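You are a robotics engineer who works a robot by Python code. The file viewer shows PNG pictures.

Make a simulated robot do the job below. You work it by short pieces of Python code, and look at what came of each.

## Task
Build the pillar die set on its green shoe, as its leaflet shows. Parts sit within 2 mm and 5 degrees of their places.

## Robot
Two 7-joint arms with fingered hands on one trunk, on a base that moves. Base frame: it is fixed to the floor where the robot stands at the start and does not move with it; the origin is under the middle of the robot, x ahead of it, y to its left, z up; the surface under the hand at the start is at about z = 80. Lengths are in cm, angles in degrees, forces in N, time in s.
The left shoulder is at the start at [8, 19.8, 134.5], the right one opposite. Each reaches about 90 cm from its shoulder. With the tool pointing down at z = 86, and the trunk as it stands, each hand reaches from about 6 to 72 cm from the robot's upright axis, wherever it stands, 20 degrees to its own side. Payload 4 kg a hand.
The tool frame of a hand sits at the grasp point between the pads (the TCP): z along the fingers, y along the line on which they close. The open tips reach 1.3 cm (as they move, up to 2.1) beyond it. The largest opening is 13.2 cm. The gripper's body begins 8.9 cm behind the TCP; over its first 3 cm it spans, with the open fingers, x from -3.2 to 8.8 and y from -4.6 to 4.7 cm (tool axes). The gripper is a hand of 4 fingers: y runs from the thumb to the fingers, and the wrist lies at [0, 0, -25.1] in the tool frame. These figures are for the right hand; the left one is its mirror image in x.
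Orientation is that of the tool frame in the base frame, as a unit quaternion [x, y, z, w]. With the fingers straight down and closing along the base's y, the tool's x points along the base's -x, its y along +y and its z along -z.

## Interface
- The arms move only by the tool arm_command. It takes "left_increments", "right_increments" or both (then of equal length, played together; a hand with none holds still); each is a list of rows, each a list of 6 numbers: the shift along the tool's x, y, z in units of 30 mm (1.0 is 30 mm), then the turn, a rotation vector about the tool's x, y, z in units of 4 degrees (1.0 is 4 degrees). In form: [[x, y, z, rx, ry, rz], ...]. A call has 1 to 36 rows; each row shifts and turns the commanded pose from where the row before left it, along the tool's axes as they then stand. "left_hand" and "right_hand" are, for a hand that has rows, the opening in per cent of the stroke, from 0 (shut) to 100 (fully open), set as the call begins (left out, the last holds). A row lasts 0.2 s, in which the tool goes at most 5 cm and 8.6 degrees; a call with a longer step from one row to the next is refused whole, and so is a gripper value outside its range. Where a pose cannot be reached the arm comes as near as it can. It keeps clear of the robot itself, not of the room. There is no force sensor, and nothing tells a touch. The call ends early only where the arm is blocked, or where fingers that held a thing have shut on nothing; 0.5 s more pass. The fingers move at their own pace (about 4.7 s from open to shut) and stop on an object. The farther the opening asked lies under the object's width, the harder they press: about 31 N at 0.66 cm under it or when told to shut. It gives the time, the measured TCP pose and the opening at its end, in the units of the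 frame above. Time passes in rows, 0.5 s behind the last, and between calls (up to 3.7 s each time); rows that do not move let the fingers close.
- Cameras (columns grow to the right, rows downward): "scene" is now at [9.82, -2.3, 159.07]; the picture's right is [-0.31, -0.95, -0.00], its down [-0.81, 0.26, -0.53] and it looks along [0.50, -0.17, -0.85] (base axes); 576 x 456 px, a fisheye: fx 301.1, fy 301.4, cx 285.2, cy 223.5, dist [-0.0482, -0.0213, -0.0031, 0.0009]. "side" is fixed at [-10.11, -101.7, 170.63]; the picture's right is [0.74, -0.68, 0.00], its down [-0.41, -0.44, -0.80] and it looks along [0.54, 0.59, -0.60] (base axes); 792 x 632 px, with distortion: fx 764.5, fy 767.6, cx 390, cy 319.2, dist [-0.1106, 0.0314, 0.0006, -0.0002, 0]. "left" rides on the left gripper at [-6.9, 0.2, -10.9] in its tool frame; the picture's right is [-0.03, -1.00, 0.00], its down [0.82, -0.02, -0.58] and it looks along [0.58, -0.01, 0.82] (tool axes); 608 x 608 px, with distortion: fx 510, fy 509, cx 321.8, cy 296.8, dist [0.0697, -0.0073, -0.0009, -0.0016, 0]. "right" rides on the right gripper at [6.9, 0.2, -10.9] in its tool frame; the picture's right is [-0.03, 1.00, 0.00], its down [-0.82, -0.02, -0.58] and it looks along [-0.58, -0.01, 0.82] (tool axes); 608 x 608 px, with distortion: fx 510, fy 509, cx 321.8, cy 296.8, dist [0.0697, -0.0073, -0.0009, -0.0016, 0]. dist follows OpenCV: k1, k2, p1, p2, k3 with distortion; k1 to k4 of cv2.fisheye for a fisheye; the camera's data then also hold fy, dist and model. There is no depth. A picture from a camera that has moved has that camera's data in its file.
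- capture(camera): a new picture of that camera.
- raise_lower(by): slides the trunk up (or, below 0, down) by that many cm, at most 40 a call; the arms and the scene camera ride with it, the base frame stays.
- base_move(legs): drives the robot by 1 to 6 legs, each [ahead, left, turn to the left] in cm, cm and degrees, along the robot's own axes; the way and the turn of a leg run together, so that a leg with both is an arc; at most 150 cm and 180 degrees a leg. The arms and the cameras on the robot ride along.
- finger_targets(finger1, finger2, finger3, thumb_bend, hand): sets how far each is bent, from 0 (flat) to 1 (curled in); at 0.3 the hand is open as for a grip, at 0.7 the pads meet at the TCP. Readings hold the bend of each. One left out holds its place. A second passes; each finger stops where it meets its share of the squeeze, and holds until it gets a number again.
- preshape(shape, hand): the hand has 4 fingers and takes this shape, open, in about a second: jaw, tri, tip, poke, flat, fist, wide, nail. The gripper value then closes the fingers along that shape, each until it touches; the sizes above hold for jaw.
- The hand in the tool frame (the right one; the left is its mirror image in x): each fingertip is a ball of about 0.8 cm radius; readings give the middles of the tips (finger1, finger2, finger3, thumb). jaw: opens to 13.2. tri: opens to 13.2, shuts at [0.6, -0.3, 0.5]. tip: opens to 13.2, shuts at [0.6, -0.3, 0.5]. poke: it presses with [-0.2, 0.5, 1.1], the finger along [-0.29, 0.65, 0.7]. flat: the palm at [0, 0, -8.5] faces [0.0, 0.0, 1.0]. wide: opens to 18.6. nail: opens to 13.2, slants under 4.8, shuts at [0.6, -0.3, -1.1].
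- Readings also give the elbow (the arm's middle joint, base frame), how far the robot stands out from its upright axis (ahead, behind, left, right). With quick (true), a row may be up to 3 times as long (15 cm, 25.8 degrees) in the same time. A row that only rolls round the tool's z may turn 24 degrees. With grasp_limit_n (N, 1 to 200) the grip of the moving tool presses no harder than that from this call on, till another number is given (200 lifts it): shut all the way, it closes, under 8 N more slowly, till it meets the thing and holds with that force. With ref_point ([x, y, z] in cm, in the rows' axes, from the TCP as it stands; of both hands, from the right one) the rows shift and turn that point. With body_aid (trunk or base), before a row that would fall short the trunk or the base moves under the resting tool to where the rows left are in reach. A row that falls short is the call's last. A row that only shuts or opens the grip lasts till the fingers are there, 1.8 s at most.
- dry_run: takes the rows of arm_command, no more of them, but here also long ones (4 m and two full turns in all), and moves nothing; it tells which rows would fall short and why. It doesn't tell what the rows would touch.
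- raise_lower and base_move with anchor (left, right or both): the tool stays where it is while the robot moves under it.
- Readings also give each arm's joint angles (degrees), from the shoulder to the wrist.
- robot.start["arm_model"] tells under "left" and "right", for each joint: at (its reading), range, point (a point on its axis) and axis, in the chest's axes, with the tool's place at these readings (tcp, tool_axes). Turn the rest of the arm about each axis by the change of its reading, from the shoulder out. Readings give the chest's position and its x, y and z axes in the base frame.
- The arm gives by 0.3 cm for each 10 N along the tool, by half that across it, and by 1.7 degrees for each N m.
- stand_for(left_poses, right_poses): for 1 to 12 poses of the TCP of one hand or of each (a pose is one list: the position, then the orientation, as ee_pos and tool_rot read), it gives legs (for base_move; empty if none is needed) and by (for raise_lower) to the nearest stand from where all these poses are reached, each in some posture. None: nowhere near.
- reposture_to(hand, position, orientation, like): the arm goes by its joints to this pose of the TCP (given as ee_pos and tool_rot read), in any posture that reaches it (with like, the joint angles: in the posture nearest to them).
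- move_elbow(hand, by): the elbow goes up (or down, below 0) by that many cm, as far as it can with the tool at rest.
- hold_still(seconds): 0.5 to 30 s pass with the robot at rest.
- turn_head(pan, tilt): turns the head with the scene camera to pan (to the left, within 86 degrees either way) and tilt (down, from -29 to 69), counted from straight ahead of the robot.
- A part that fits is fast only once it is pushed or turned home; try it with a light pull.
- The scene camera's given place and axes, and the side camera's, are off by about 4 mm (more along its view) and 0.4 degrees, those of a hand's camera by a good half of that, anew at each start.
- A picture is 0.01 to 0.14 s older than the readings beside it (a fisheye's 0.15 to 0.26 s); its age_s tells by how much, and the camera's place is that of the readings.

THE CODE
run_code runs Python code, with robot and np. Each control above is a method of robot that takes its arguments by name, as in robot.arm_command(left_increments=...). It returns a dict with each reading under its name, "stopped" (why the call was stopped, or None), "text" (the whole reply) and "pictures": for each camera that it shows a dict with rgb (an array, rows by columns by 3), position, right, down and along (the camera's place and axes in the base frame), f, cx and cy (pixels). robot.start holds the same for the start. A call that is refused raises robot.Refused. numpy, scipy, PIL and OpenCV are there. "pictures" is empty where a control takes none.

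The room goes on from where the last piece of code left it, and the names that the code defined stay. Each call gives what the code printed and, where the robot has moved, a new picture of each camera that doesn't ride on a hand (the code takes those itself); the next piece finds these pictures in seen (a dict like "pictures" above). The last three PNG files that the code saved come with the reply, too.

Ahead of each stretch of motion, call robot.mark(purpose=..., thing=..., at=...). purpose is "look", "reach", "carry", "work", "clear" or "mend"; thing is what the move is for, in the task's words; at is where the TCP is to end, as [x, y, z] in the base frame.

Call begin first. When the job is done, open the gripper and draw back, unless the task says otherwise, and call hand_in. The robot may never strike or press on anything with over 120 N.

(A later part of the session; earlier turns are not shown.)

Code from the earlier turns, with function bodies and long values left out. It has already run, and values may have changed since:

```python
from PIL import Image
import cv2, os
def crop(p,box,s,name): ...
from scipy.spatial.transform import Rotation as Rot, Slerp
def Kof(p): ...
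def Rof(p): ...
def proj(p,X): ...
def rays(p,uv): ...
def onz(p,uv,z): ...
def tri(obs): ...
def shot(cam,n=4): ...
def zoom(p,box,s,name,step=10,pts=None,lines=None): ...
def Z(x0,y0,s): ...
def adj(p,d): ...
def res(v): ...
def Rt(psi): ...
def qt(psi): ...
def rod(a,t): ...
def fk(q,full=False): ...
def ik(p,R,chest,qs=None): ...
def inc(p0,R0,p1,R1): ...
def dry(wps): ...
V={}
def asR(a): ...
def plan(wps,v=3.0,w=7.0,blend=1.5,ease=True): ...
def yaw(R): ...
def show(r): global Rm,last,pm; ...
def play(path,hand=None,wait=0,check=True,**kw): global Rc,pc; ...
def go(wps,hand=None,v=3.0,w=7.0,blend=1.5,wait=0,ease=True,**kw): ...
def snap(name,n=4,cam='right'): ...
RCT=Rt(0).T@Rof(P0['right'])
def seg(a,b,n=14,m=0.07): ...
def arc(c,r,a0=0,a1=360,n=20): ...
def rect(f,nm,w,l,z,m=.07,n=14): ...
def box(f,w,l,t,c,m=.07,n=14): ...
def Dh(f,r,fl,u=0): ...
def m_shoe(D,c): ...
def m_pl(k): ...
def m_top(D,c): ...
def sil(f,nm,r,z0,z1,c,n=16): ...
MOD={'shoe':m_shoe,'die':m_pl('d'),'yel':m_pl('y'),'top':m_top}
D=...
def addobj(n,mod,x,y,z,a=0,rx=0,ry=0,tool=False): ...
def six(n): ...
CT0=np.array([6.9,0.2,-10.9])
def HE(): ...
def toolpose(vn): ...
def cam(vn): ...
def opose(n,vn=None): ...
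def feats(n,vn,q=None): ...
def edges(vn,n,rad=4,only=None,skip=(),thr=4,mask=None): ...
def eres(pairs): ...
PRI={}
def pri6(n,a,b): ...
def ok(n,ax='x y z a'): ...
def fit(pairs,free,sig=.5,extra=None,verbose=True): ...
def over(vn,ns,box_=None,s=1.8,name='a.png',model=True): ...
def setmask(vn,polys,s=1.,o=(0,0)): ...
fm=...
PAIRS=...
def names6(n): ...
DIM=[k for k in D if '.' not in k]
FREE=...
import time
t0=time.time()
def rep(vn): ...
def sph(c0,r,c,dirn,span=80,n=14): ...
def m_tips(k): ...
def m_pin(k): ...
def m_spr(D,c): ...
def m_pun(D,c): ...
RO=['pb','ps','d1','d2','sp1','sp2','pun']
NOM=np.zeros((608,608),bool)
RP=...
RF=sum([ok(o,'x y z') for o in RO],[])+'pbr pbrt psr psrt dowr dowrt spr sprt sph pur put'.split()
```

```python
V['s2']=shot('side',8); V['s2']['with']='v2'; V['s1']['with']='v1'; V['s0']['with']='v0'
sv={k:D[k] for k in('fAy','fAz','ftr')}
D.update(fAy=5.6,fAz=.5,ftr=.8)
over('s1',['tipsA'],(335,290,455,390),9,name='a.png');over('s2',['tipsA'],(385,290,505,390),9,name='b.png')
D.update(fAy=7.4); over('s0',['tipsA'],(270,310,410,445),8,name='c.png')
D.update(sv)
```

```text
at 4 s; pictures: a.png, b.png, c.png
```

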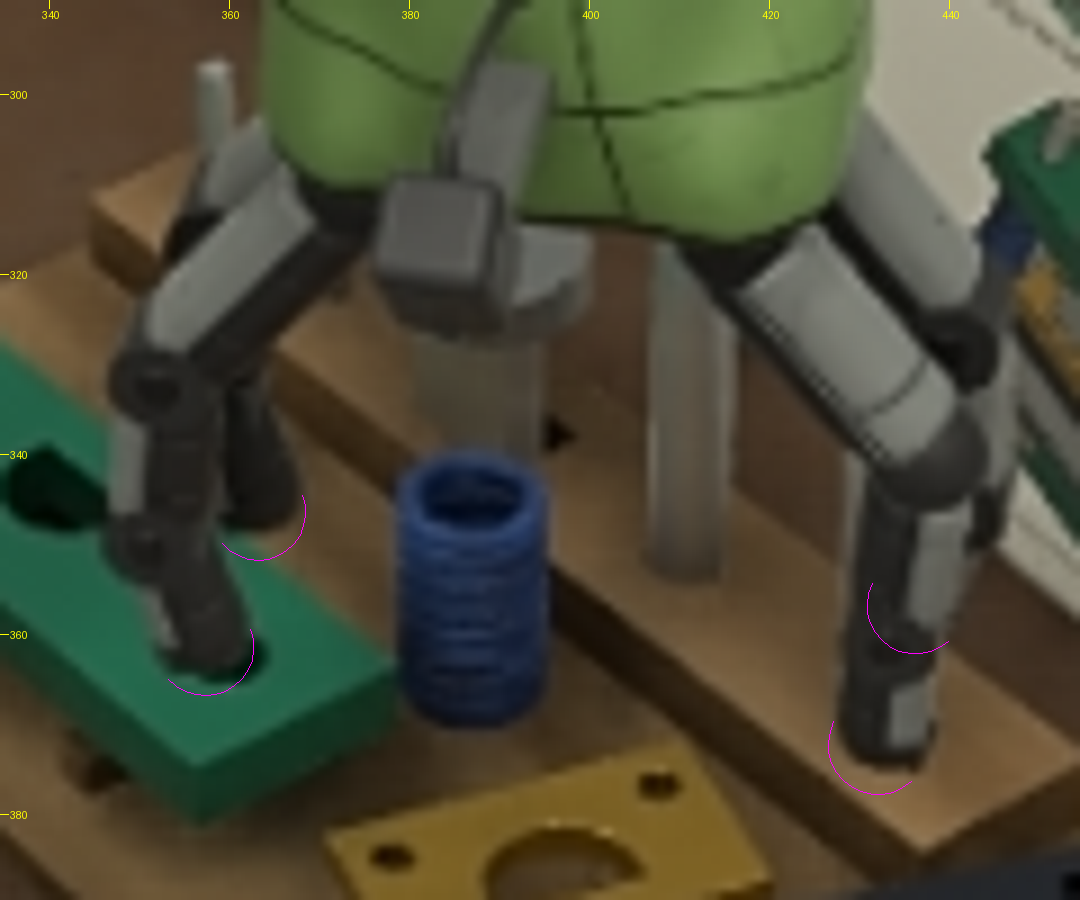

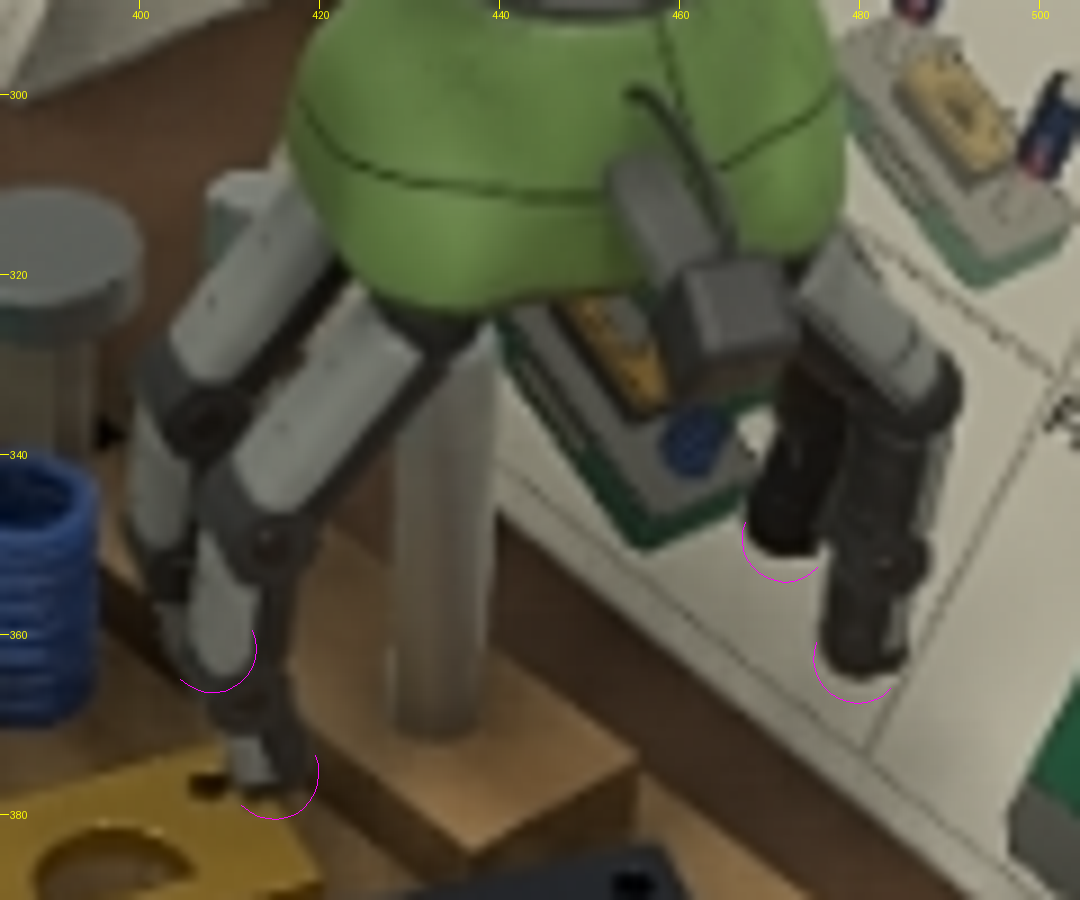

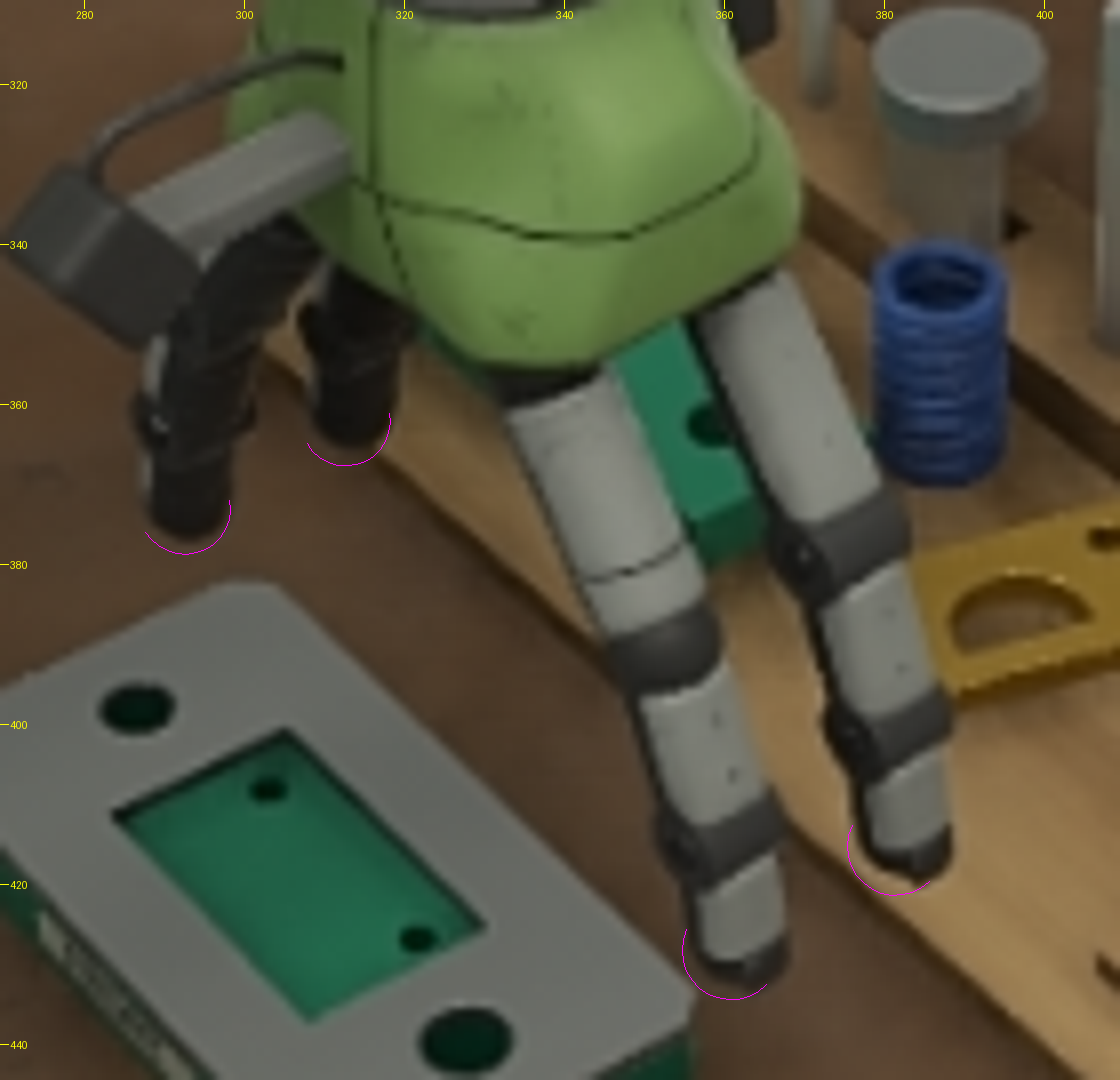

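```python
def loc(vn,objs,rads=(8,4,2),skip={},only={},free=(),pri=(.06,.12),verbose=True):
    fr=pri6(vn,*pri)+list(free); prs=[(vn,o) for o in objs]
    for i,rad in enumerate(rads):
        for o in objs: edges(vn,o,rad,only=only.get(o),skip=skip.get(o,()))
        fit(prs,fr,sig=max(.5,rad/4),verbose=verbose and i==len(rads)-1)
    if verbose: rep(vn)
    return prs
r=go([([61.87,-36.73,87],64.34),([61.87,-36.73,82.95],64.34)],v=2)
snap('v3'); V['v3']['mask']=V['v2']['mask']
PAIRS+=loc('v3',['die','yel','pb','ps'],skip={'pb':['top'],'ps':['top']})
over('v3',['die','yel','pb','ps'])
```

```text
t 6.1 stopped None cmd [ 61.87 -36.73  82.95] 64.34 meas [ 61.85 -36.66  82.96] d [-0.02  0.07  0.01] drot [ 0.316 -0.072 -0.074] gap 9.32 bend [0.41, 0.41, 0.41, 0.42]
   tips [[1.81, 5.6, 0.5], [-1.81, 5.58, 0.58], [-1.76, -5.6, 0.52], [1.84, -5.67, 0.45]] q [17.5, 37.4, 20.3, 25.6, 149.4, 100.0, -22.7] chest [0.4, -0.08, 134.57]
v3 cam in cmd tool [  6.926   0.168 -10.75 ] in meas tool [  6.921   0.124 -10.778] rot [ 0.034 -0.214 -0.048]
v3.0 0.016(0.003)  v3.1 0.046(0.003)  v3.2 -0.050(0.006)  v3.3 0.132(0.036)  v3.4 -0.090(0.063)  v3.5 -0.046(0.029)
{'v3:die': (0.2, 128), 'v3:yel': (0.2, 67), 'v3:pb': (0.14, 14), 'v3:ps': (0.16, 6)}
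v3 reported-cmd [ 0.036 -0.001 -0.124] [ 0.178 -0.123  0.048] fit [ 0.016  0.046 -0.05   0.132 -0.09  -0.046]
at 6 s; pictures: scene, side, v3.png, a.png
```

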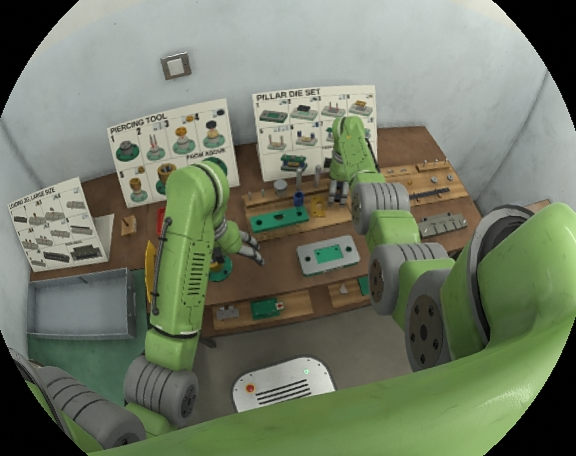

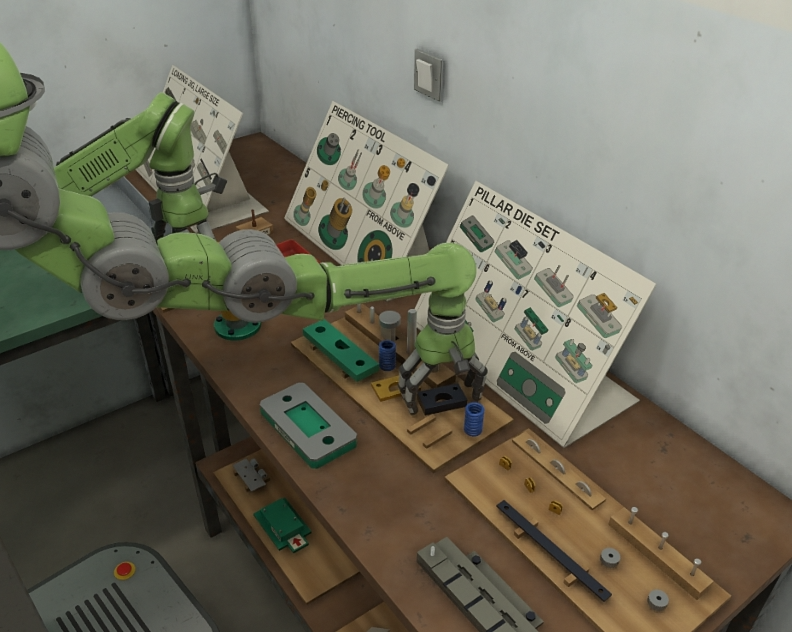

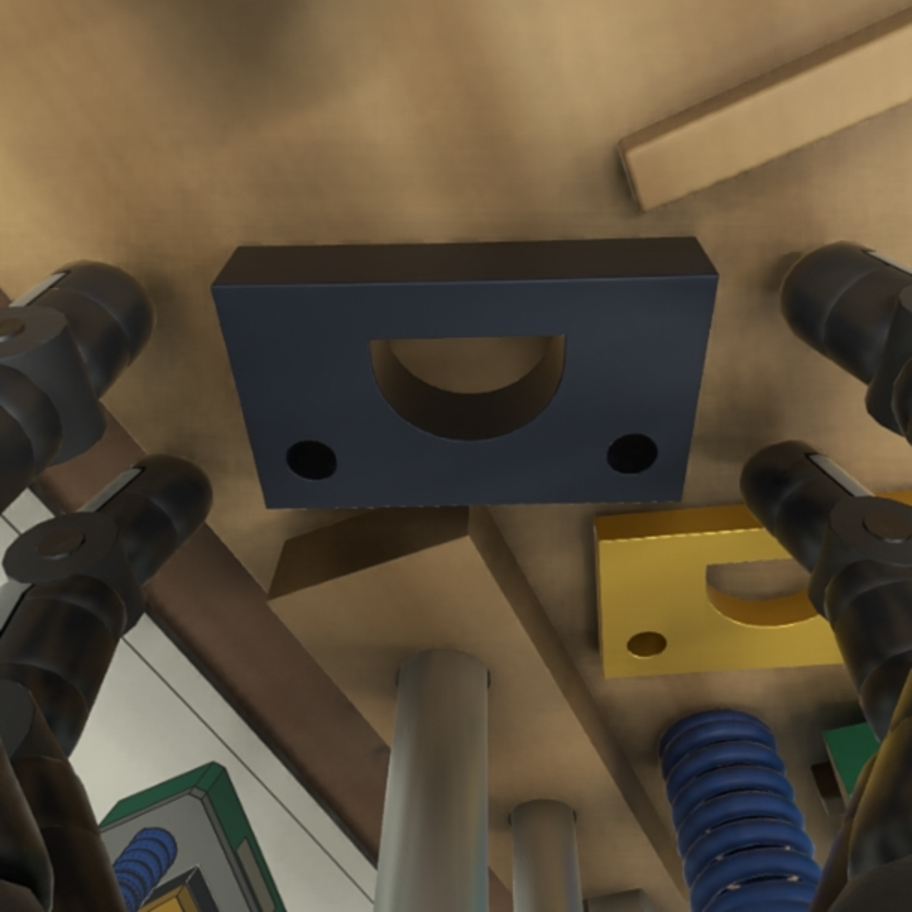

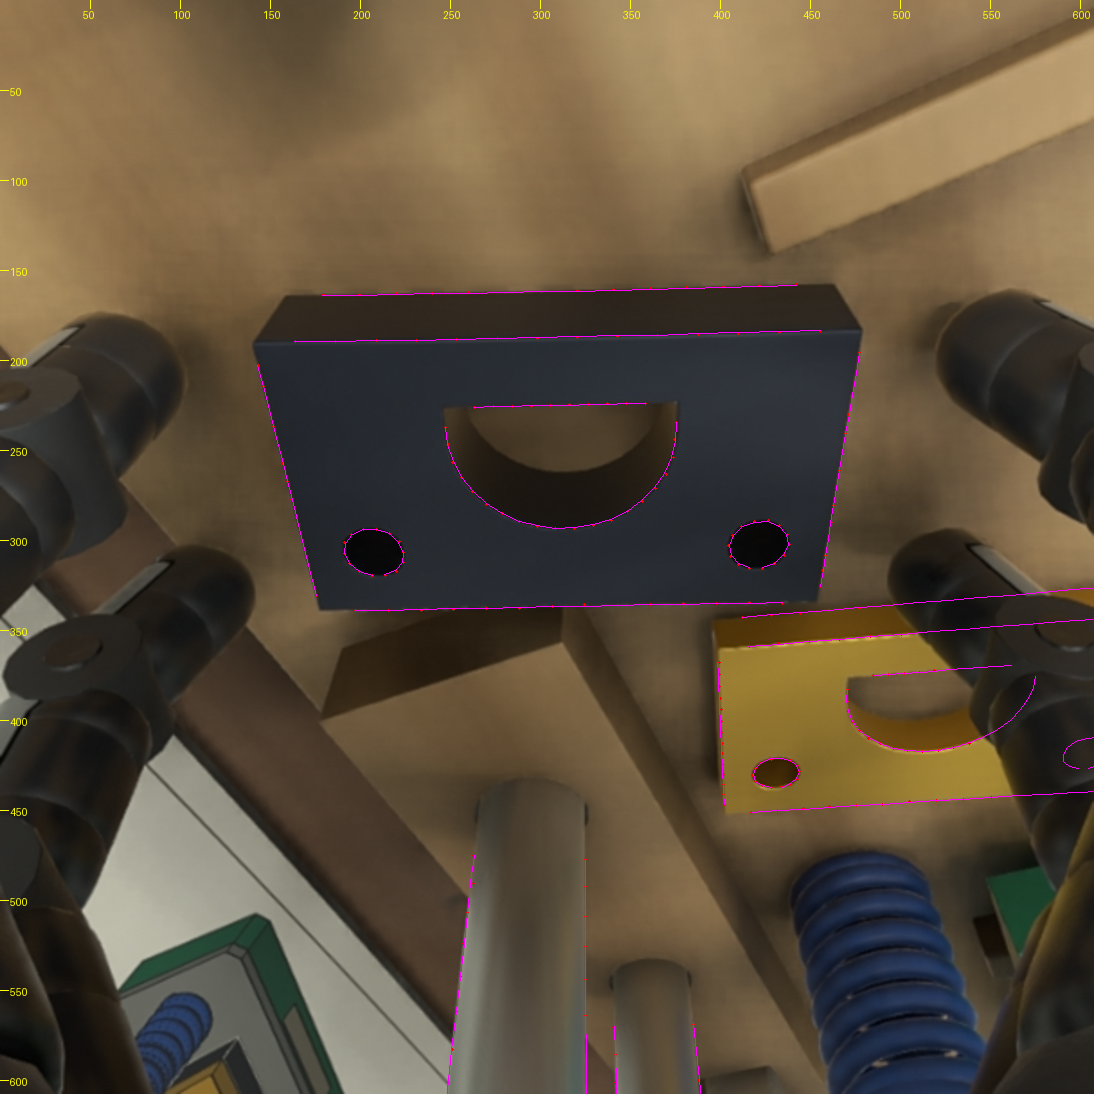

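```python
r=go([([61.87,-36.76,82.5],64.34)],v=.3)
snap('v4'); V['v4']['mask']=V['v2']['mask']
pp=loc('v4',['die','yel','pb','ps'],skip={'pb':['top'],'ps':['top']},pri=(.3,.5))
```

```text
t 7.8 stopped None cmd [ 61.87 -36.76  82.5 ] 64.34 meas [ 61.85 -36.66  82.59] d [-0.02  0.1   0.09] drot [ 0.316 -0.072 -0.074] gap 9.32 bend [0.41, 0.41, 0.41, 0.42]
   tips [[1.81, 5.6, 0.5], [-1.81, 5.58, 0.58], [-1.76, -5.6, 0.52], [1.84, -5.67, 0.45]] q [17.5, 38.0, 19.3, 25.4, 149.8, 99.1, -22.3] chest [0.4, -0.08, 134.57]
v4 cam in cmd tool [  6.885   0.198 -10.93 ] in meas tool [  6.907   0.142 -10.878] rot [ 0.138 -0.257  0.014]
v4.0 0.057(0.003)  v4.1 0.046(0.003)  v4.2 0.028(0.006)  v4.3 0.122(0.037)  v4.4 -0.233(0.075)  v4.5 -0.102(0.034)
{'v4:die': (0.2, 128), 'v4:yel': (0.23, 67), 'v4:pb': (0.18, 14), 'v4:ps': (0.4, 4)}
v4 reported-cmd [0.054 0.045 0.062] [ 0.172 -0.236 -0.014] fit [ 0.057  0.046  0.028  0.122 -0.233 -0.102]
at 8 s; pictures: scene, side, v4.png
```

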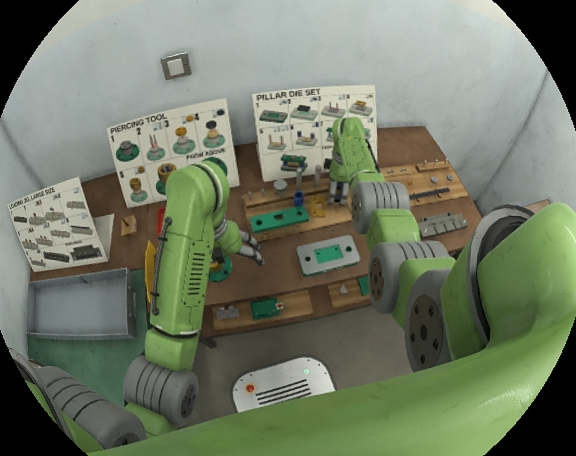

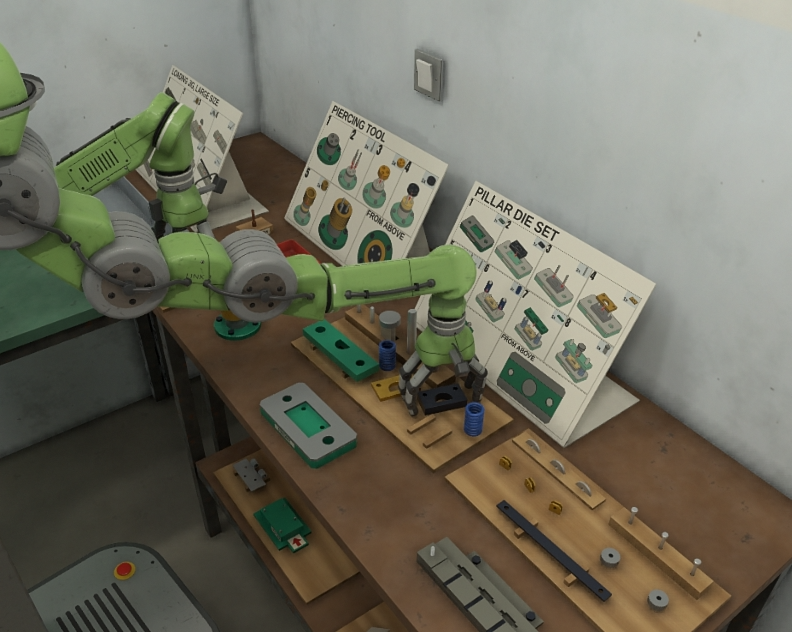

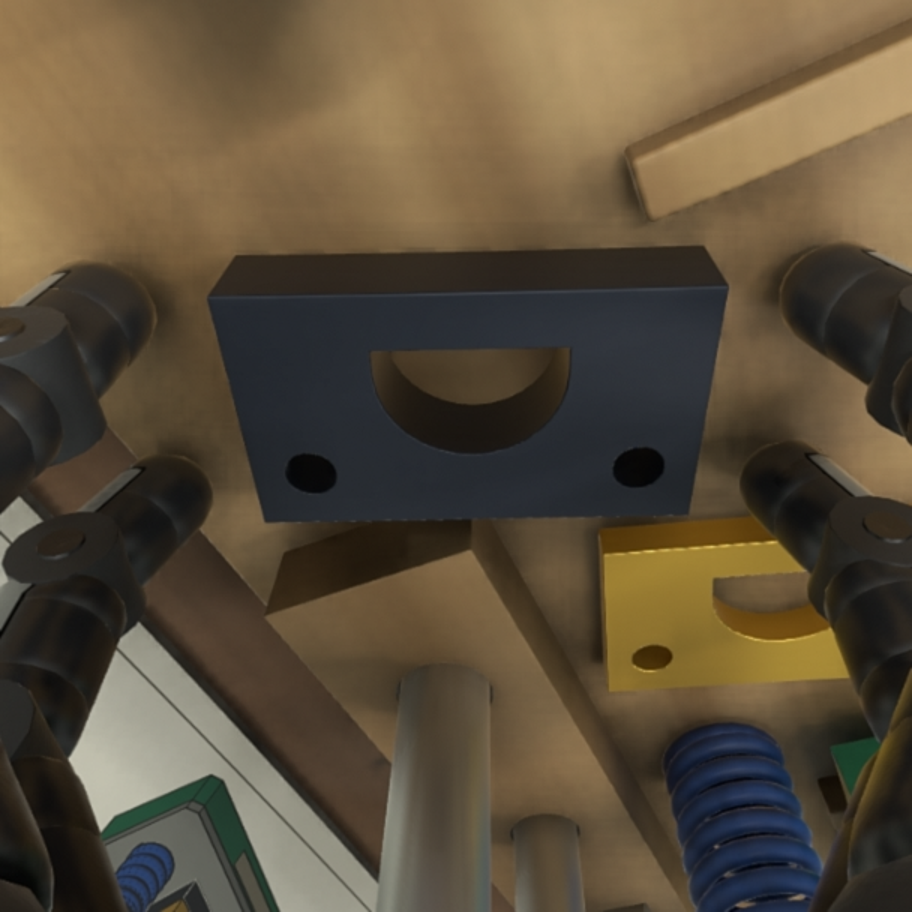

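```python
def shift(a,b,bx):
    x0,y0,x1,y1=bx; A=V[a]['rgb'][y0:y1,x0:x1].mean(2).astype(np.float32);B=V[b]['rgb'][y0:y1,x0:x1].mean(2).astype(np.float32)
    try:
        cc,W=cv2.findTransformECC(A,B,np.eye(2,3,dtype=np.float32),cv2.MOTION_TRANSLATION); return W[:,2].round(2),round(cc,2)
    except Exception as e: return None
for bx in[(0,205,25,232),(15,345,65,380),(568,330,608,365)]: print(shift('v2','v3',bx),shift('v3','v4',bx))
for v in('v1','v2','v3','v4'):
    for rad in(4,3): edges(v,'tipsA',rad,mask=NOM,thr=5); fit([(v,'tipsA')],['fAy','fAz'],sig=1,verbose=rad==3)
ims=[np.hstack([V[v]['rgb'][150:400,0:160],V[v]['rgb'][150:400,470:608]]) for v in('v3','v4')]
Image.fromarray(np.hstack(ims)).resize((1490,625),Image.BICUBIC).save('a.png')
```

```text
(array([ 0.09, -0.03], dtype=float32), 0.96) (array([ 0.01, -0.02], dtype=float32), 1.0)
(array([ 0.03, -0.06], dtype=float32), 0.99) (array([-3.25,  1.62], dtype=float32), 0.97)
(array([-0.91,  0.03], dtype=float32), 0.87) (array([-0.03,  0.03], dtype=float32), 0.98)
fAy 5.542(0.007)  fAz -0.127(0.012)
{'v1:tipsA': (0.58, 54)}
fAy 5.541(0.007)  fAz -0.119(0.012)
{'v2:tipsA': (0.52, 56)}
fAy 5.552(0.008)  fAz -0.141(0.012)
{'v3:tipsA': (0.63, 56)}
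fAy 5.547(0.008)  fAz -0.168(0.012)
{'v4:tipsA': (0.53, 55)}
at 8 s; pictures: a.png
```

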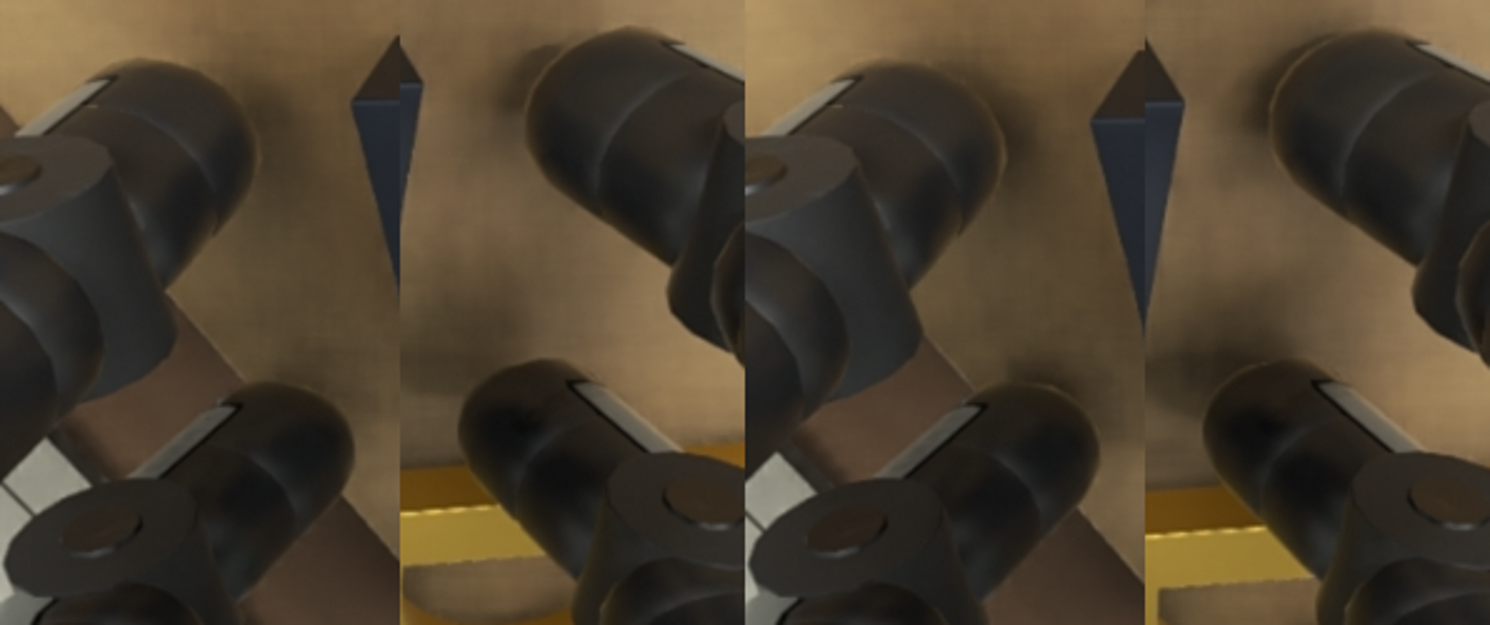

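```python
PAIRS+=pp
r=play([],hand=0,wait=1,grasp_limit_n=20)
snap('v5');
```

```text
t 9.6 stopped None cmd [ 61.87 -36.76  82.5 ] 64.34 meas [ 61.81 -36.64  82.54] d [-0.06  0.12  0.04] drot [ 0.316 -0.072 -0.074] gap 6.96 bend [0.49, 0.49, 0.49, 0.49]
   tips [[1.79, 4.28, 0.51], [-1.8, 4.32, 0.54], [-1.8, -4.31, 0.43], [1.86, -4.34, 0.51]] q [17.5, 38.0, 19.2, 25.4, 149.8, 99.0, -22.3] chest [0.39, -0.07, 134.57]
v5 cam in cmd tool [  6.88    0.234 -10.89 ] in meas tool [  6.902   0.133 -10.888] rot [ 0.105 -0.244  0.02 ]
at 10 s; pictures: scene, side, v5.png
```

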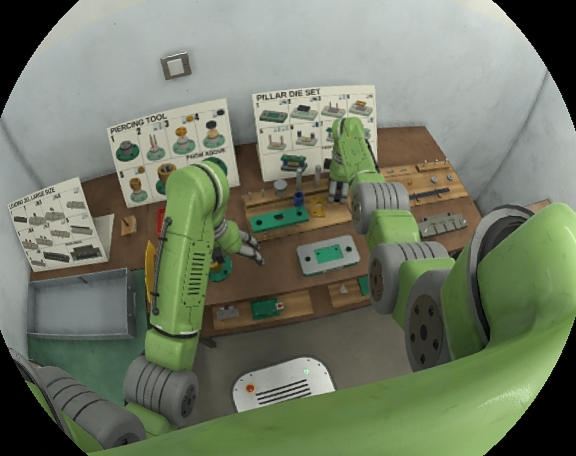

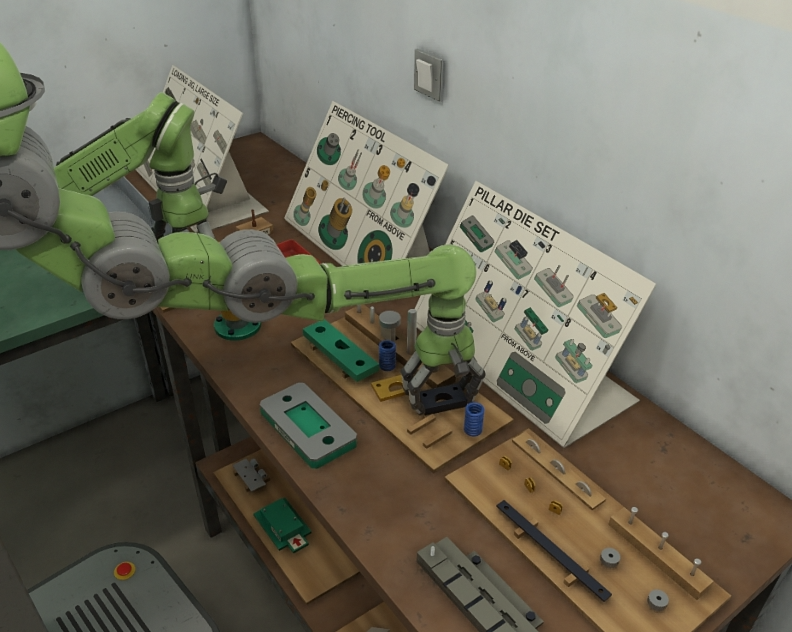

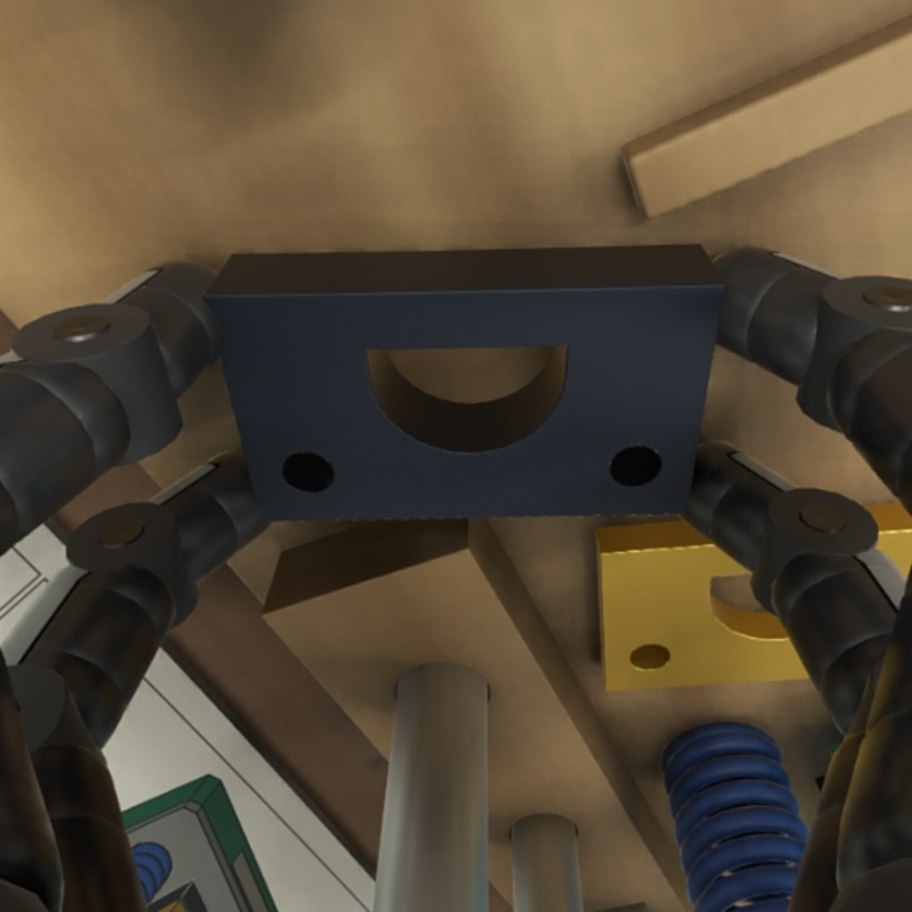

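```python
robot.mark(purpose='carry',thing='black die',at=[41.65,-25.3,83.2])
r=go([([61.85,-36.78,86.5],64.34),([54,-32.5,90],35),([44,-26,89.5],-4.4)],v=2.6,w=7.5)
snap('v6');
```

```text
t 13.4 stopped None cmd [ 44.  -26.   89.5] -4.4 meas [ 44.01 -25.96  89.5 ] d [0.01 0.04 0.  ] drot [ 0.115 -0.004  0.158] gap 6.97 bend [0.49, 0.49, 0.49, 0.49]
   tips [[1.83, 4.19, 0.52], [-1.89, 4.17, 0.55], [-1.8, -4.31, 0.43], [1.86, -4.34, 0.51]] q [9.7, -23.4, 60.6, 72.2, 125.5, 140.6, 30.2] chest [0.27, -0.19, 134.73]
v6 cam in cmd tool [  6.887   0.222 -10.92 ] in meas tool [  6.895   0.222 -10.919] rot [ 0.119 -0.061 -0.08 ]
at 13 s; pictures: scene, side, v6.png
```

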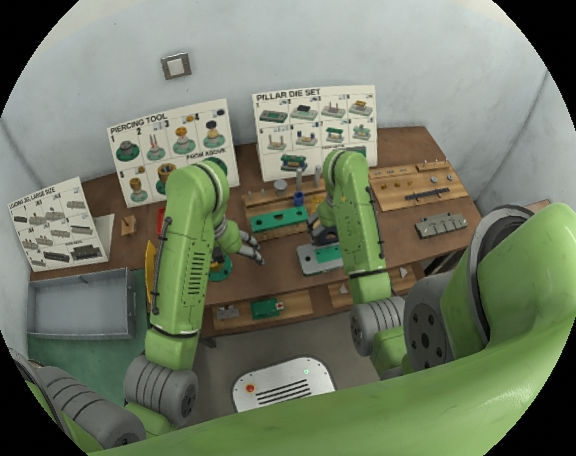

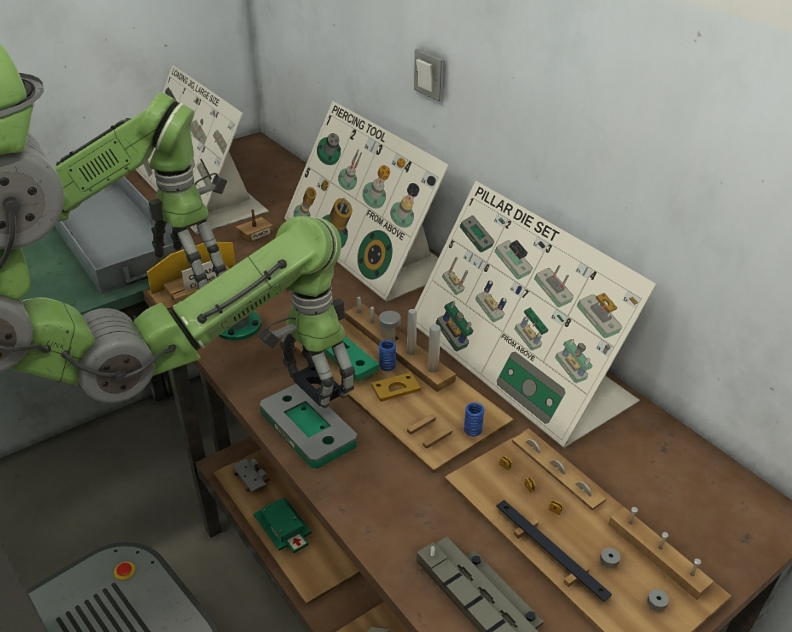

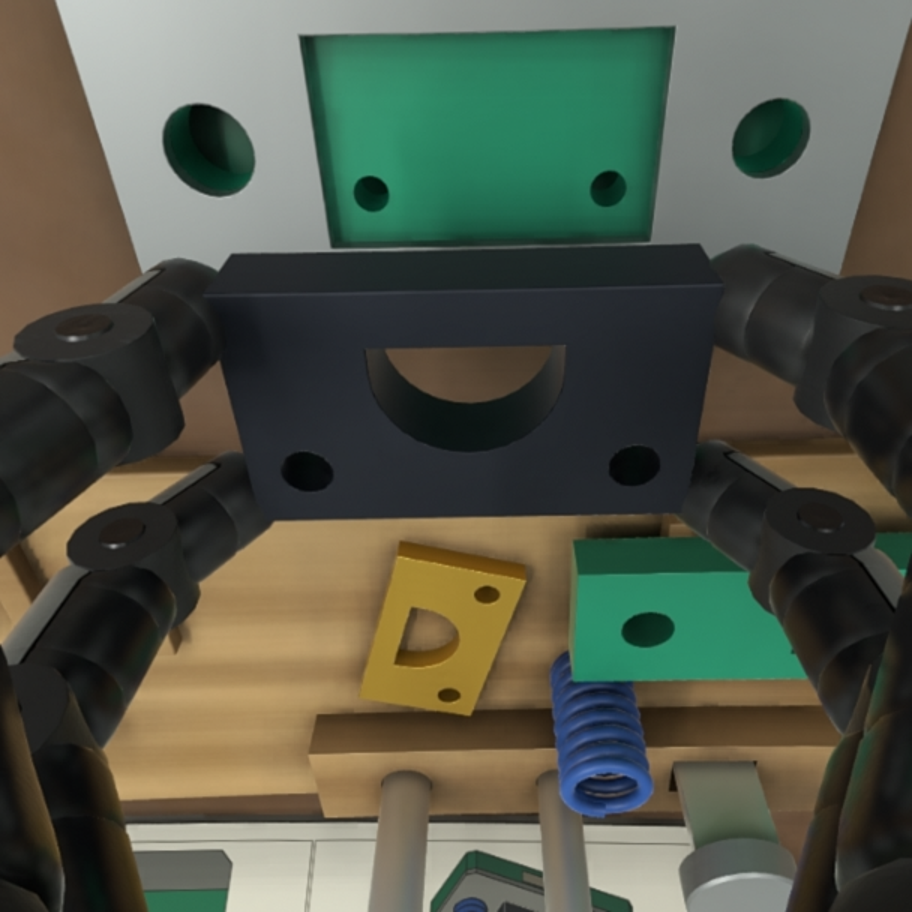

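```python
fm2=[[(0,345),(130,295),(175,255),(215,268),(205,295),(250,440),(265,525),(180,600),(105,740),(140,912),(0,912)],[(912,275),(840,275),(750,240),(712,255),(725,285),(700,440),(685,520),(770,620),(835,720),(785,912),(912,912)]]
diem=[(205,295),(232,252),(700,242),(725,285),(690,515),(260,522)]
setmask('v6',fm2,1.5); MF2=V['v6']['mask']; setmask('v6',fm2+[diem],1.5); MFD=V['v6']['mask']
D['rL']=.81
PAIRS+=loc('v6',['shoe','yel','top'],free=['rL'])
addobj('dieH','die',-.08,0,.42,0,tool=True)
for rad in(6,3,2): edges('v6','dieH',rad,mask=NOM,thr=2); fit([('v6','dieH')],ok('dieH','x y z a rx ry'),verbose=rad==2)
PRI.update(sL=(17,.01),hs=(6.2,.003),dv=(2.8,.003),du=(1.1,.01))
VN=['v0','v1','v2','v3','v4','v6']
FREE=DIM+sum([names6(n) for n in['he','side','c0']+VN],[])+sum([ok(n) for n in('shoe','die','yel','top')],[])+ok('dieH','x y z a rx ry')
PAIRS+=[('v6','dieH')]
fit(PAIRS,FREE)
for v in VN: rep(v)
over('v6',['shoe','dieH','yel','top'])
```

```text
v6.0 -0.083(0.004)  v6.1 0.089(0.007)  v6.2 0.072(0.005)  v6.3 -0.095(0.045)  v6.4 -0.027(0.022)  v6.5 0.160(0.015)  rL 0.823(0.004)
{'v6:shoe': (0.2, 141), 'v6:yel': (0.17, 128), 'v6:top': (0.23, 78)}
v6 reported-cmd [0.025 0.007 0.028] [-0.123 -0.052  0.08 ] fit [-0.083  0.089  0.072 -0.095 -0.027  0.16 ]
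dieH.x -0.061(0.004)  dieH.y 0.017(0.004)  dieH.z 0.401(0.007)  dieH.a 0.106(0.098)  dieH.rx 0.239(0.171)  dieH.ry 0.067(0.108)
{'v6:dieH': (0.2, 125)}
sW 8.990(0.011)  sL 16.994(0.008)  sT 2.174(0.023)  pw 4.476(0.007)  pl 7.679(0.007)  pd 0.474(0.012)  hs 6.201(0.003)  rR 0.974(0.003)  rL 0.822(0.004)  du 1.100(0.002)  dv 2.800(0.002)  rds 0.413(0.003)  dw 4.382(0.006)  dl 7.580(0.007)  dt 1.566(0.008)  drd 0.432(0.002)  dDr 1.543(0.004)  dDf 0.442(0.005)  yw 4.410(0.006)  yl 7.602(0.008)  yt 0.751(0.006)  yrd 0.428(0.003)  yDr 1.578(0.004)  yDf 0.475(0.007)  Du -0.807(0.005)  tw 5.002(0.013)  tl 17.011(0.016)  tt 1.568(0.010)  trR 0.921(0.023)  trL 0.820(0.005)  tDr 1.518(0.017)  tDf 0.415(0.011)  he.0 0.025(0.041)  he.1 0.275(0.041)  he.2 0.069(0.164)  he.3 0.124(0.066)  he.4 -0.242(0.065)  he.5 -0.047(0.090)  side.0 0.003(0.174)  side.1 -0.028(0.139)  side.2 0.411(0.211)  side.3 -0.073(0.060)  side.4 -0.151(0.079)  side.5 0.135(0.087)  c0.0 -0.022(0.188)  c0.1 0.331(0.203)  c0.2 -0.175(0.210)  c0.3 0.190(0.131)  c0.4 0.132(0.143)  c0.5 -0.297(0.102)  v0.0 0.049(0.033)  v0.1 -0.020(0.035)  v0.2 -0.055(0.038)  v0.3 -0.051(0.072)  v0.4 0.140(0.073)  v0.5 -0.011(0.057)  v1.0 -0.031(0.033)  v1.1 -0.001(0.031)  v1.2 0.020(0.031)  v1.3 -0.049(0.069)  v1.4 0.022(0.079)  v1.5 0.042(0.058)  v2.0 0.078(0.033)  v2.1 0.024(0.029)  v2.2 0.036(0.031)  v2.3 0.182(0.072)  v2.4 0.008(0.090)  v2.5 -0.058(0.059)  v3.0 0.059(0.032)  v3.1 0.054(0.029)  v3.2 -0.058(0.030)  v3.3 0.127(0.071)  v3.4 0.001(0.081)  v3.5 -0.028(0.062)  v4.0 0.100(0.032)  v4.1 0.054(0.029)  v4.2 0.020(0.030)  v4.3 0.116(0.076)  v4.4 -0.087(0.099)  v4.5 -0.060(0.067)  v6.0 -0.067(0.031)  v6.1 0.057(0.032)  v6.2 0.087(0.030)  v6.3 -0.040(0.072)  v6.4 0.055(0.069)  v6.5 0.099(0.060)  shoe.x 41.634(0.021)  shoe.y -25.288(0.031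)  shoe.z 82.533(0.166)  shoe.a -4.451(0.088)  die.x 61.823(0.023)  die.y -36.716(0.028)  die.z 82.920(0.168)  die.a 64.304(0.085)  yel.x 58.474(0.016)  yel.y -28.748(0.027)  yel.z 82.114(0.168)  yel.a 69.537(0.096)  top.x 56.809(0.020)  top.y -15.440(0.029)  top.z 83.921(0.168)  top.a 176.322(0.097)  dieH.x -0.093(0.039)  dieH.y 0.058(0.033)  dieH.z 0.374(0.165)  dieH.a 0.065(0.131)  dieH.rx 0.180(0.176)  dieH.ry -0.034(0.135)
{'v0:shoe': (0.1, 150), 'v0:die': (0.17, 142), 'v0:yel': (0.09, 142), 'v0:top': (0.06, 42), 'v1:shoe': (0.06, 69), 'v1:die': (0.09, 142), 'v1:yel': (0.1, 134), 'v1:top': (0.08, 92), 'v2:die': (0.12, 128), 'v2:yel': (0.14, 114), 'v2:top': (0.18, 40), 's1:shoe': (0.08, 216), 's1:die': (0.11, 83), 's1:yel': (0.12, 84), 's1:top': (0.06, 130), 'c0:shoe': (0.18, 214), 'c0:top': (0.13, 140), 'c0:die': (0.23, 81), 'v3:die': (0.13, 128), 'v3:yel': (0.16, 67), 'v3:pb': (0.06, 14), 'v3:ps': (0.19, 6), 'v4:die': (0.12, 128), 'v4:yel': (0.16, 67), 'v4:pb': (0.19, 14), 'v4:ps': (0.27, 4), 'v6:shoe': (0.1, 141), 'v6:yel': (0.14, 128), 'v6:top': (0.13, 78), 'v6:dieH': (0.11, 125)}
v0 reported-cmd [ 0.09 -0.02 -0.05] [0. 0. 0.] fit [ 0.049 -0.02  -0.055 -0.051  0.14  -0.011]
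v1 reported-cmd [ 0.003 -0.008  0.03 ] [-0.07  -0.145  0.016] fit [-0.031 -0.001  0.02  -0.049  0.022  0.042]
v2 reported-cmd [-0.092 -0.036 -0.014] [ 0.205 -0.074  0.083] fit [ 0.078  0.024  0.036  0.182  0.008 -0.058]
v3 reported-cmd [ 0.036 -0.001 -0.124] [ 0.178 -0.123  0.048] fit [ 0.059  0.054 -0.058  0.127  0.001 -0.028]
v4 reported-cmd [0.054 0.045 0.062] [ 0.172 -0.236 -0.014] fit [ 0.1    0.054  0.02   0.116 -0.087 -0.06 ]
v6 reported-cmd [0.025 0.007 0.028] [-0.123 -0.052  0.08 ] fit [-0.067  0.057  0.087 -0.04   0.055  0.099]
at 13 s; pictures: a.png
```

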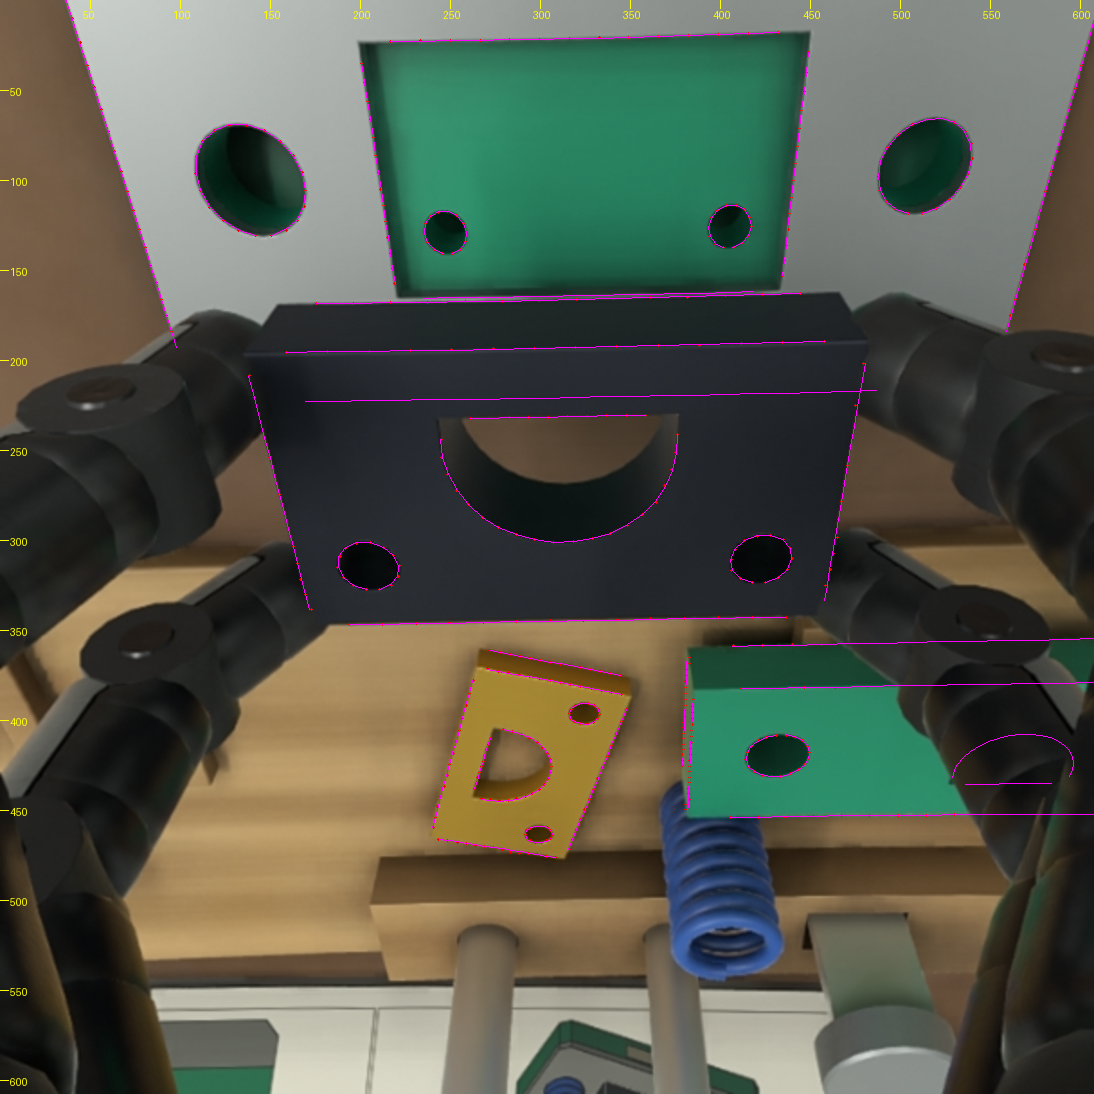

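```python
def Rz(a): return Rot.from_euler('z',a,degrees=True).as_matrix()
def shoe_pt(u,v,w):
    t,R=opose('shoe'); return t+R@np.array([u,v,w])
def rel(n,vn,pt=(0,0,0)):
    t,R=opose(n,vn); ts,Rs=opose('shoe'); return Rs.T@(t+R@np.array(pt)-ts),np.degrees(Rot.from_matrix(Rs.T@R).as_rotvec())
def aim(n,vn,target,pt=(0,0,0),rot='yaw'):
    t,R=opose(n,vn); t=t+R@np.array(pt); Rs=opose('shoe')[1]; rv=Rot.from_matrix(Rs@R.T).as_rotvec()
    if rot=='yaw': rv[:2]=0
    elif rot=='tilt': rv=np.cross(R[:,2],[0,0,1.])
    elif rot is None: rv[:]=0
    Rd=Rot.from_rotvec(rv).as_matrix(); return shoe_pt(*target)+Rd@(V[vn]['pc']-t),Rd@V[vn]['Rc']
D['dt']=1.58
p1,R1=aim('dieH','v6',(0,0,.3),(0,0,-1.58)); print(p1,yaw(R1))
r=go([(p1+[0,0,1.5],R1),(p1,R1)],v=1.6,blend=.6)
snap('v7'); V['v7']['mask']=MFD
pp=loc('v7',['shoe','yel','top'],skip={'shoe':['dR','dL','pF','pR','pL']})
print(rel('dieH','v7',(0,0,-1.58)))
over('v7',['shoe','dieH','yel','top'])
```

```text
[ 41.789 -25.415  83.951] -4.614429664933222
t 14.9 stopped None cmd [ 41.789 -25.415  83.951] -4.61 meas [ 41.84 -25.44  83.91] d [ 0.051 -0.025 -0.041] drot [ 0.005  0.115 -0.2  ] gap 6.97 bend [0.49, 0.49, 0.49, 0.49]
   tips [[1.83, 4.19, 0.52], [-1.89, 4.17, 0.55], [-1.8, -4.31, 0.43], [1.86, -4.34, 0.51]] q [9.5, -24.4, 50.2, 77.2, 133.5, 129.2, 38.8] chest [0.26, -0.19, 134.73]
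v7 cam in cmd tool [  6.95    0.106 -10.879] in meas tool [  7.025   0.102 -10.906] rot [0.225 0.066 0.129]
v7.0 -0.083(0.003)  v7.1 -0.027(0.010)  v7.2 0.077(0.010)  v7.3 0.002(0.041)  v7.4 0.250(0.031)  v7.5 -0.167(0.031)
{'v7:shoe': (0.25, 69), 'v7:yel': (0.21, 128), 'v7:top': (0.12, 59)}
v7 reported-cmd [-0.075 -0.147 -0.029] [-0.219  0.084 -0.129] fit [-0.083 -0.027  0.077  0.002  0.25  -0.167]
(array([-0.013, -0.085,  0.29 ]), array([ 0.162,  0.215, -0.266]))
at 15 s; pictures: scene, side, v7.png, a.png
```

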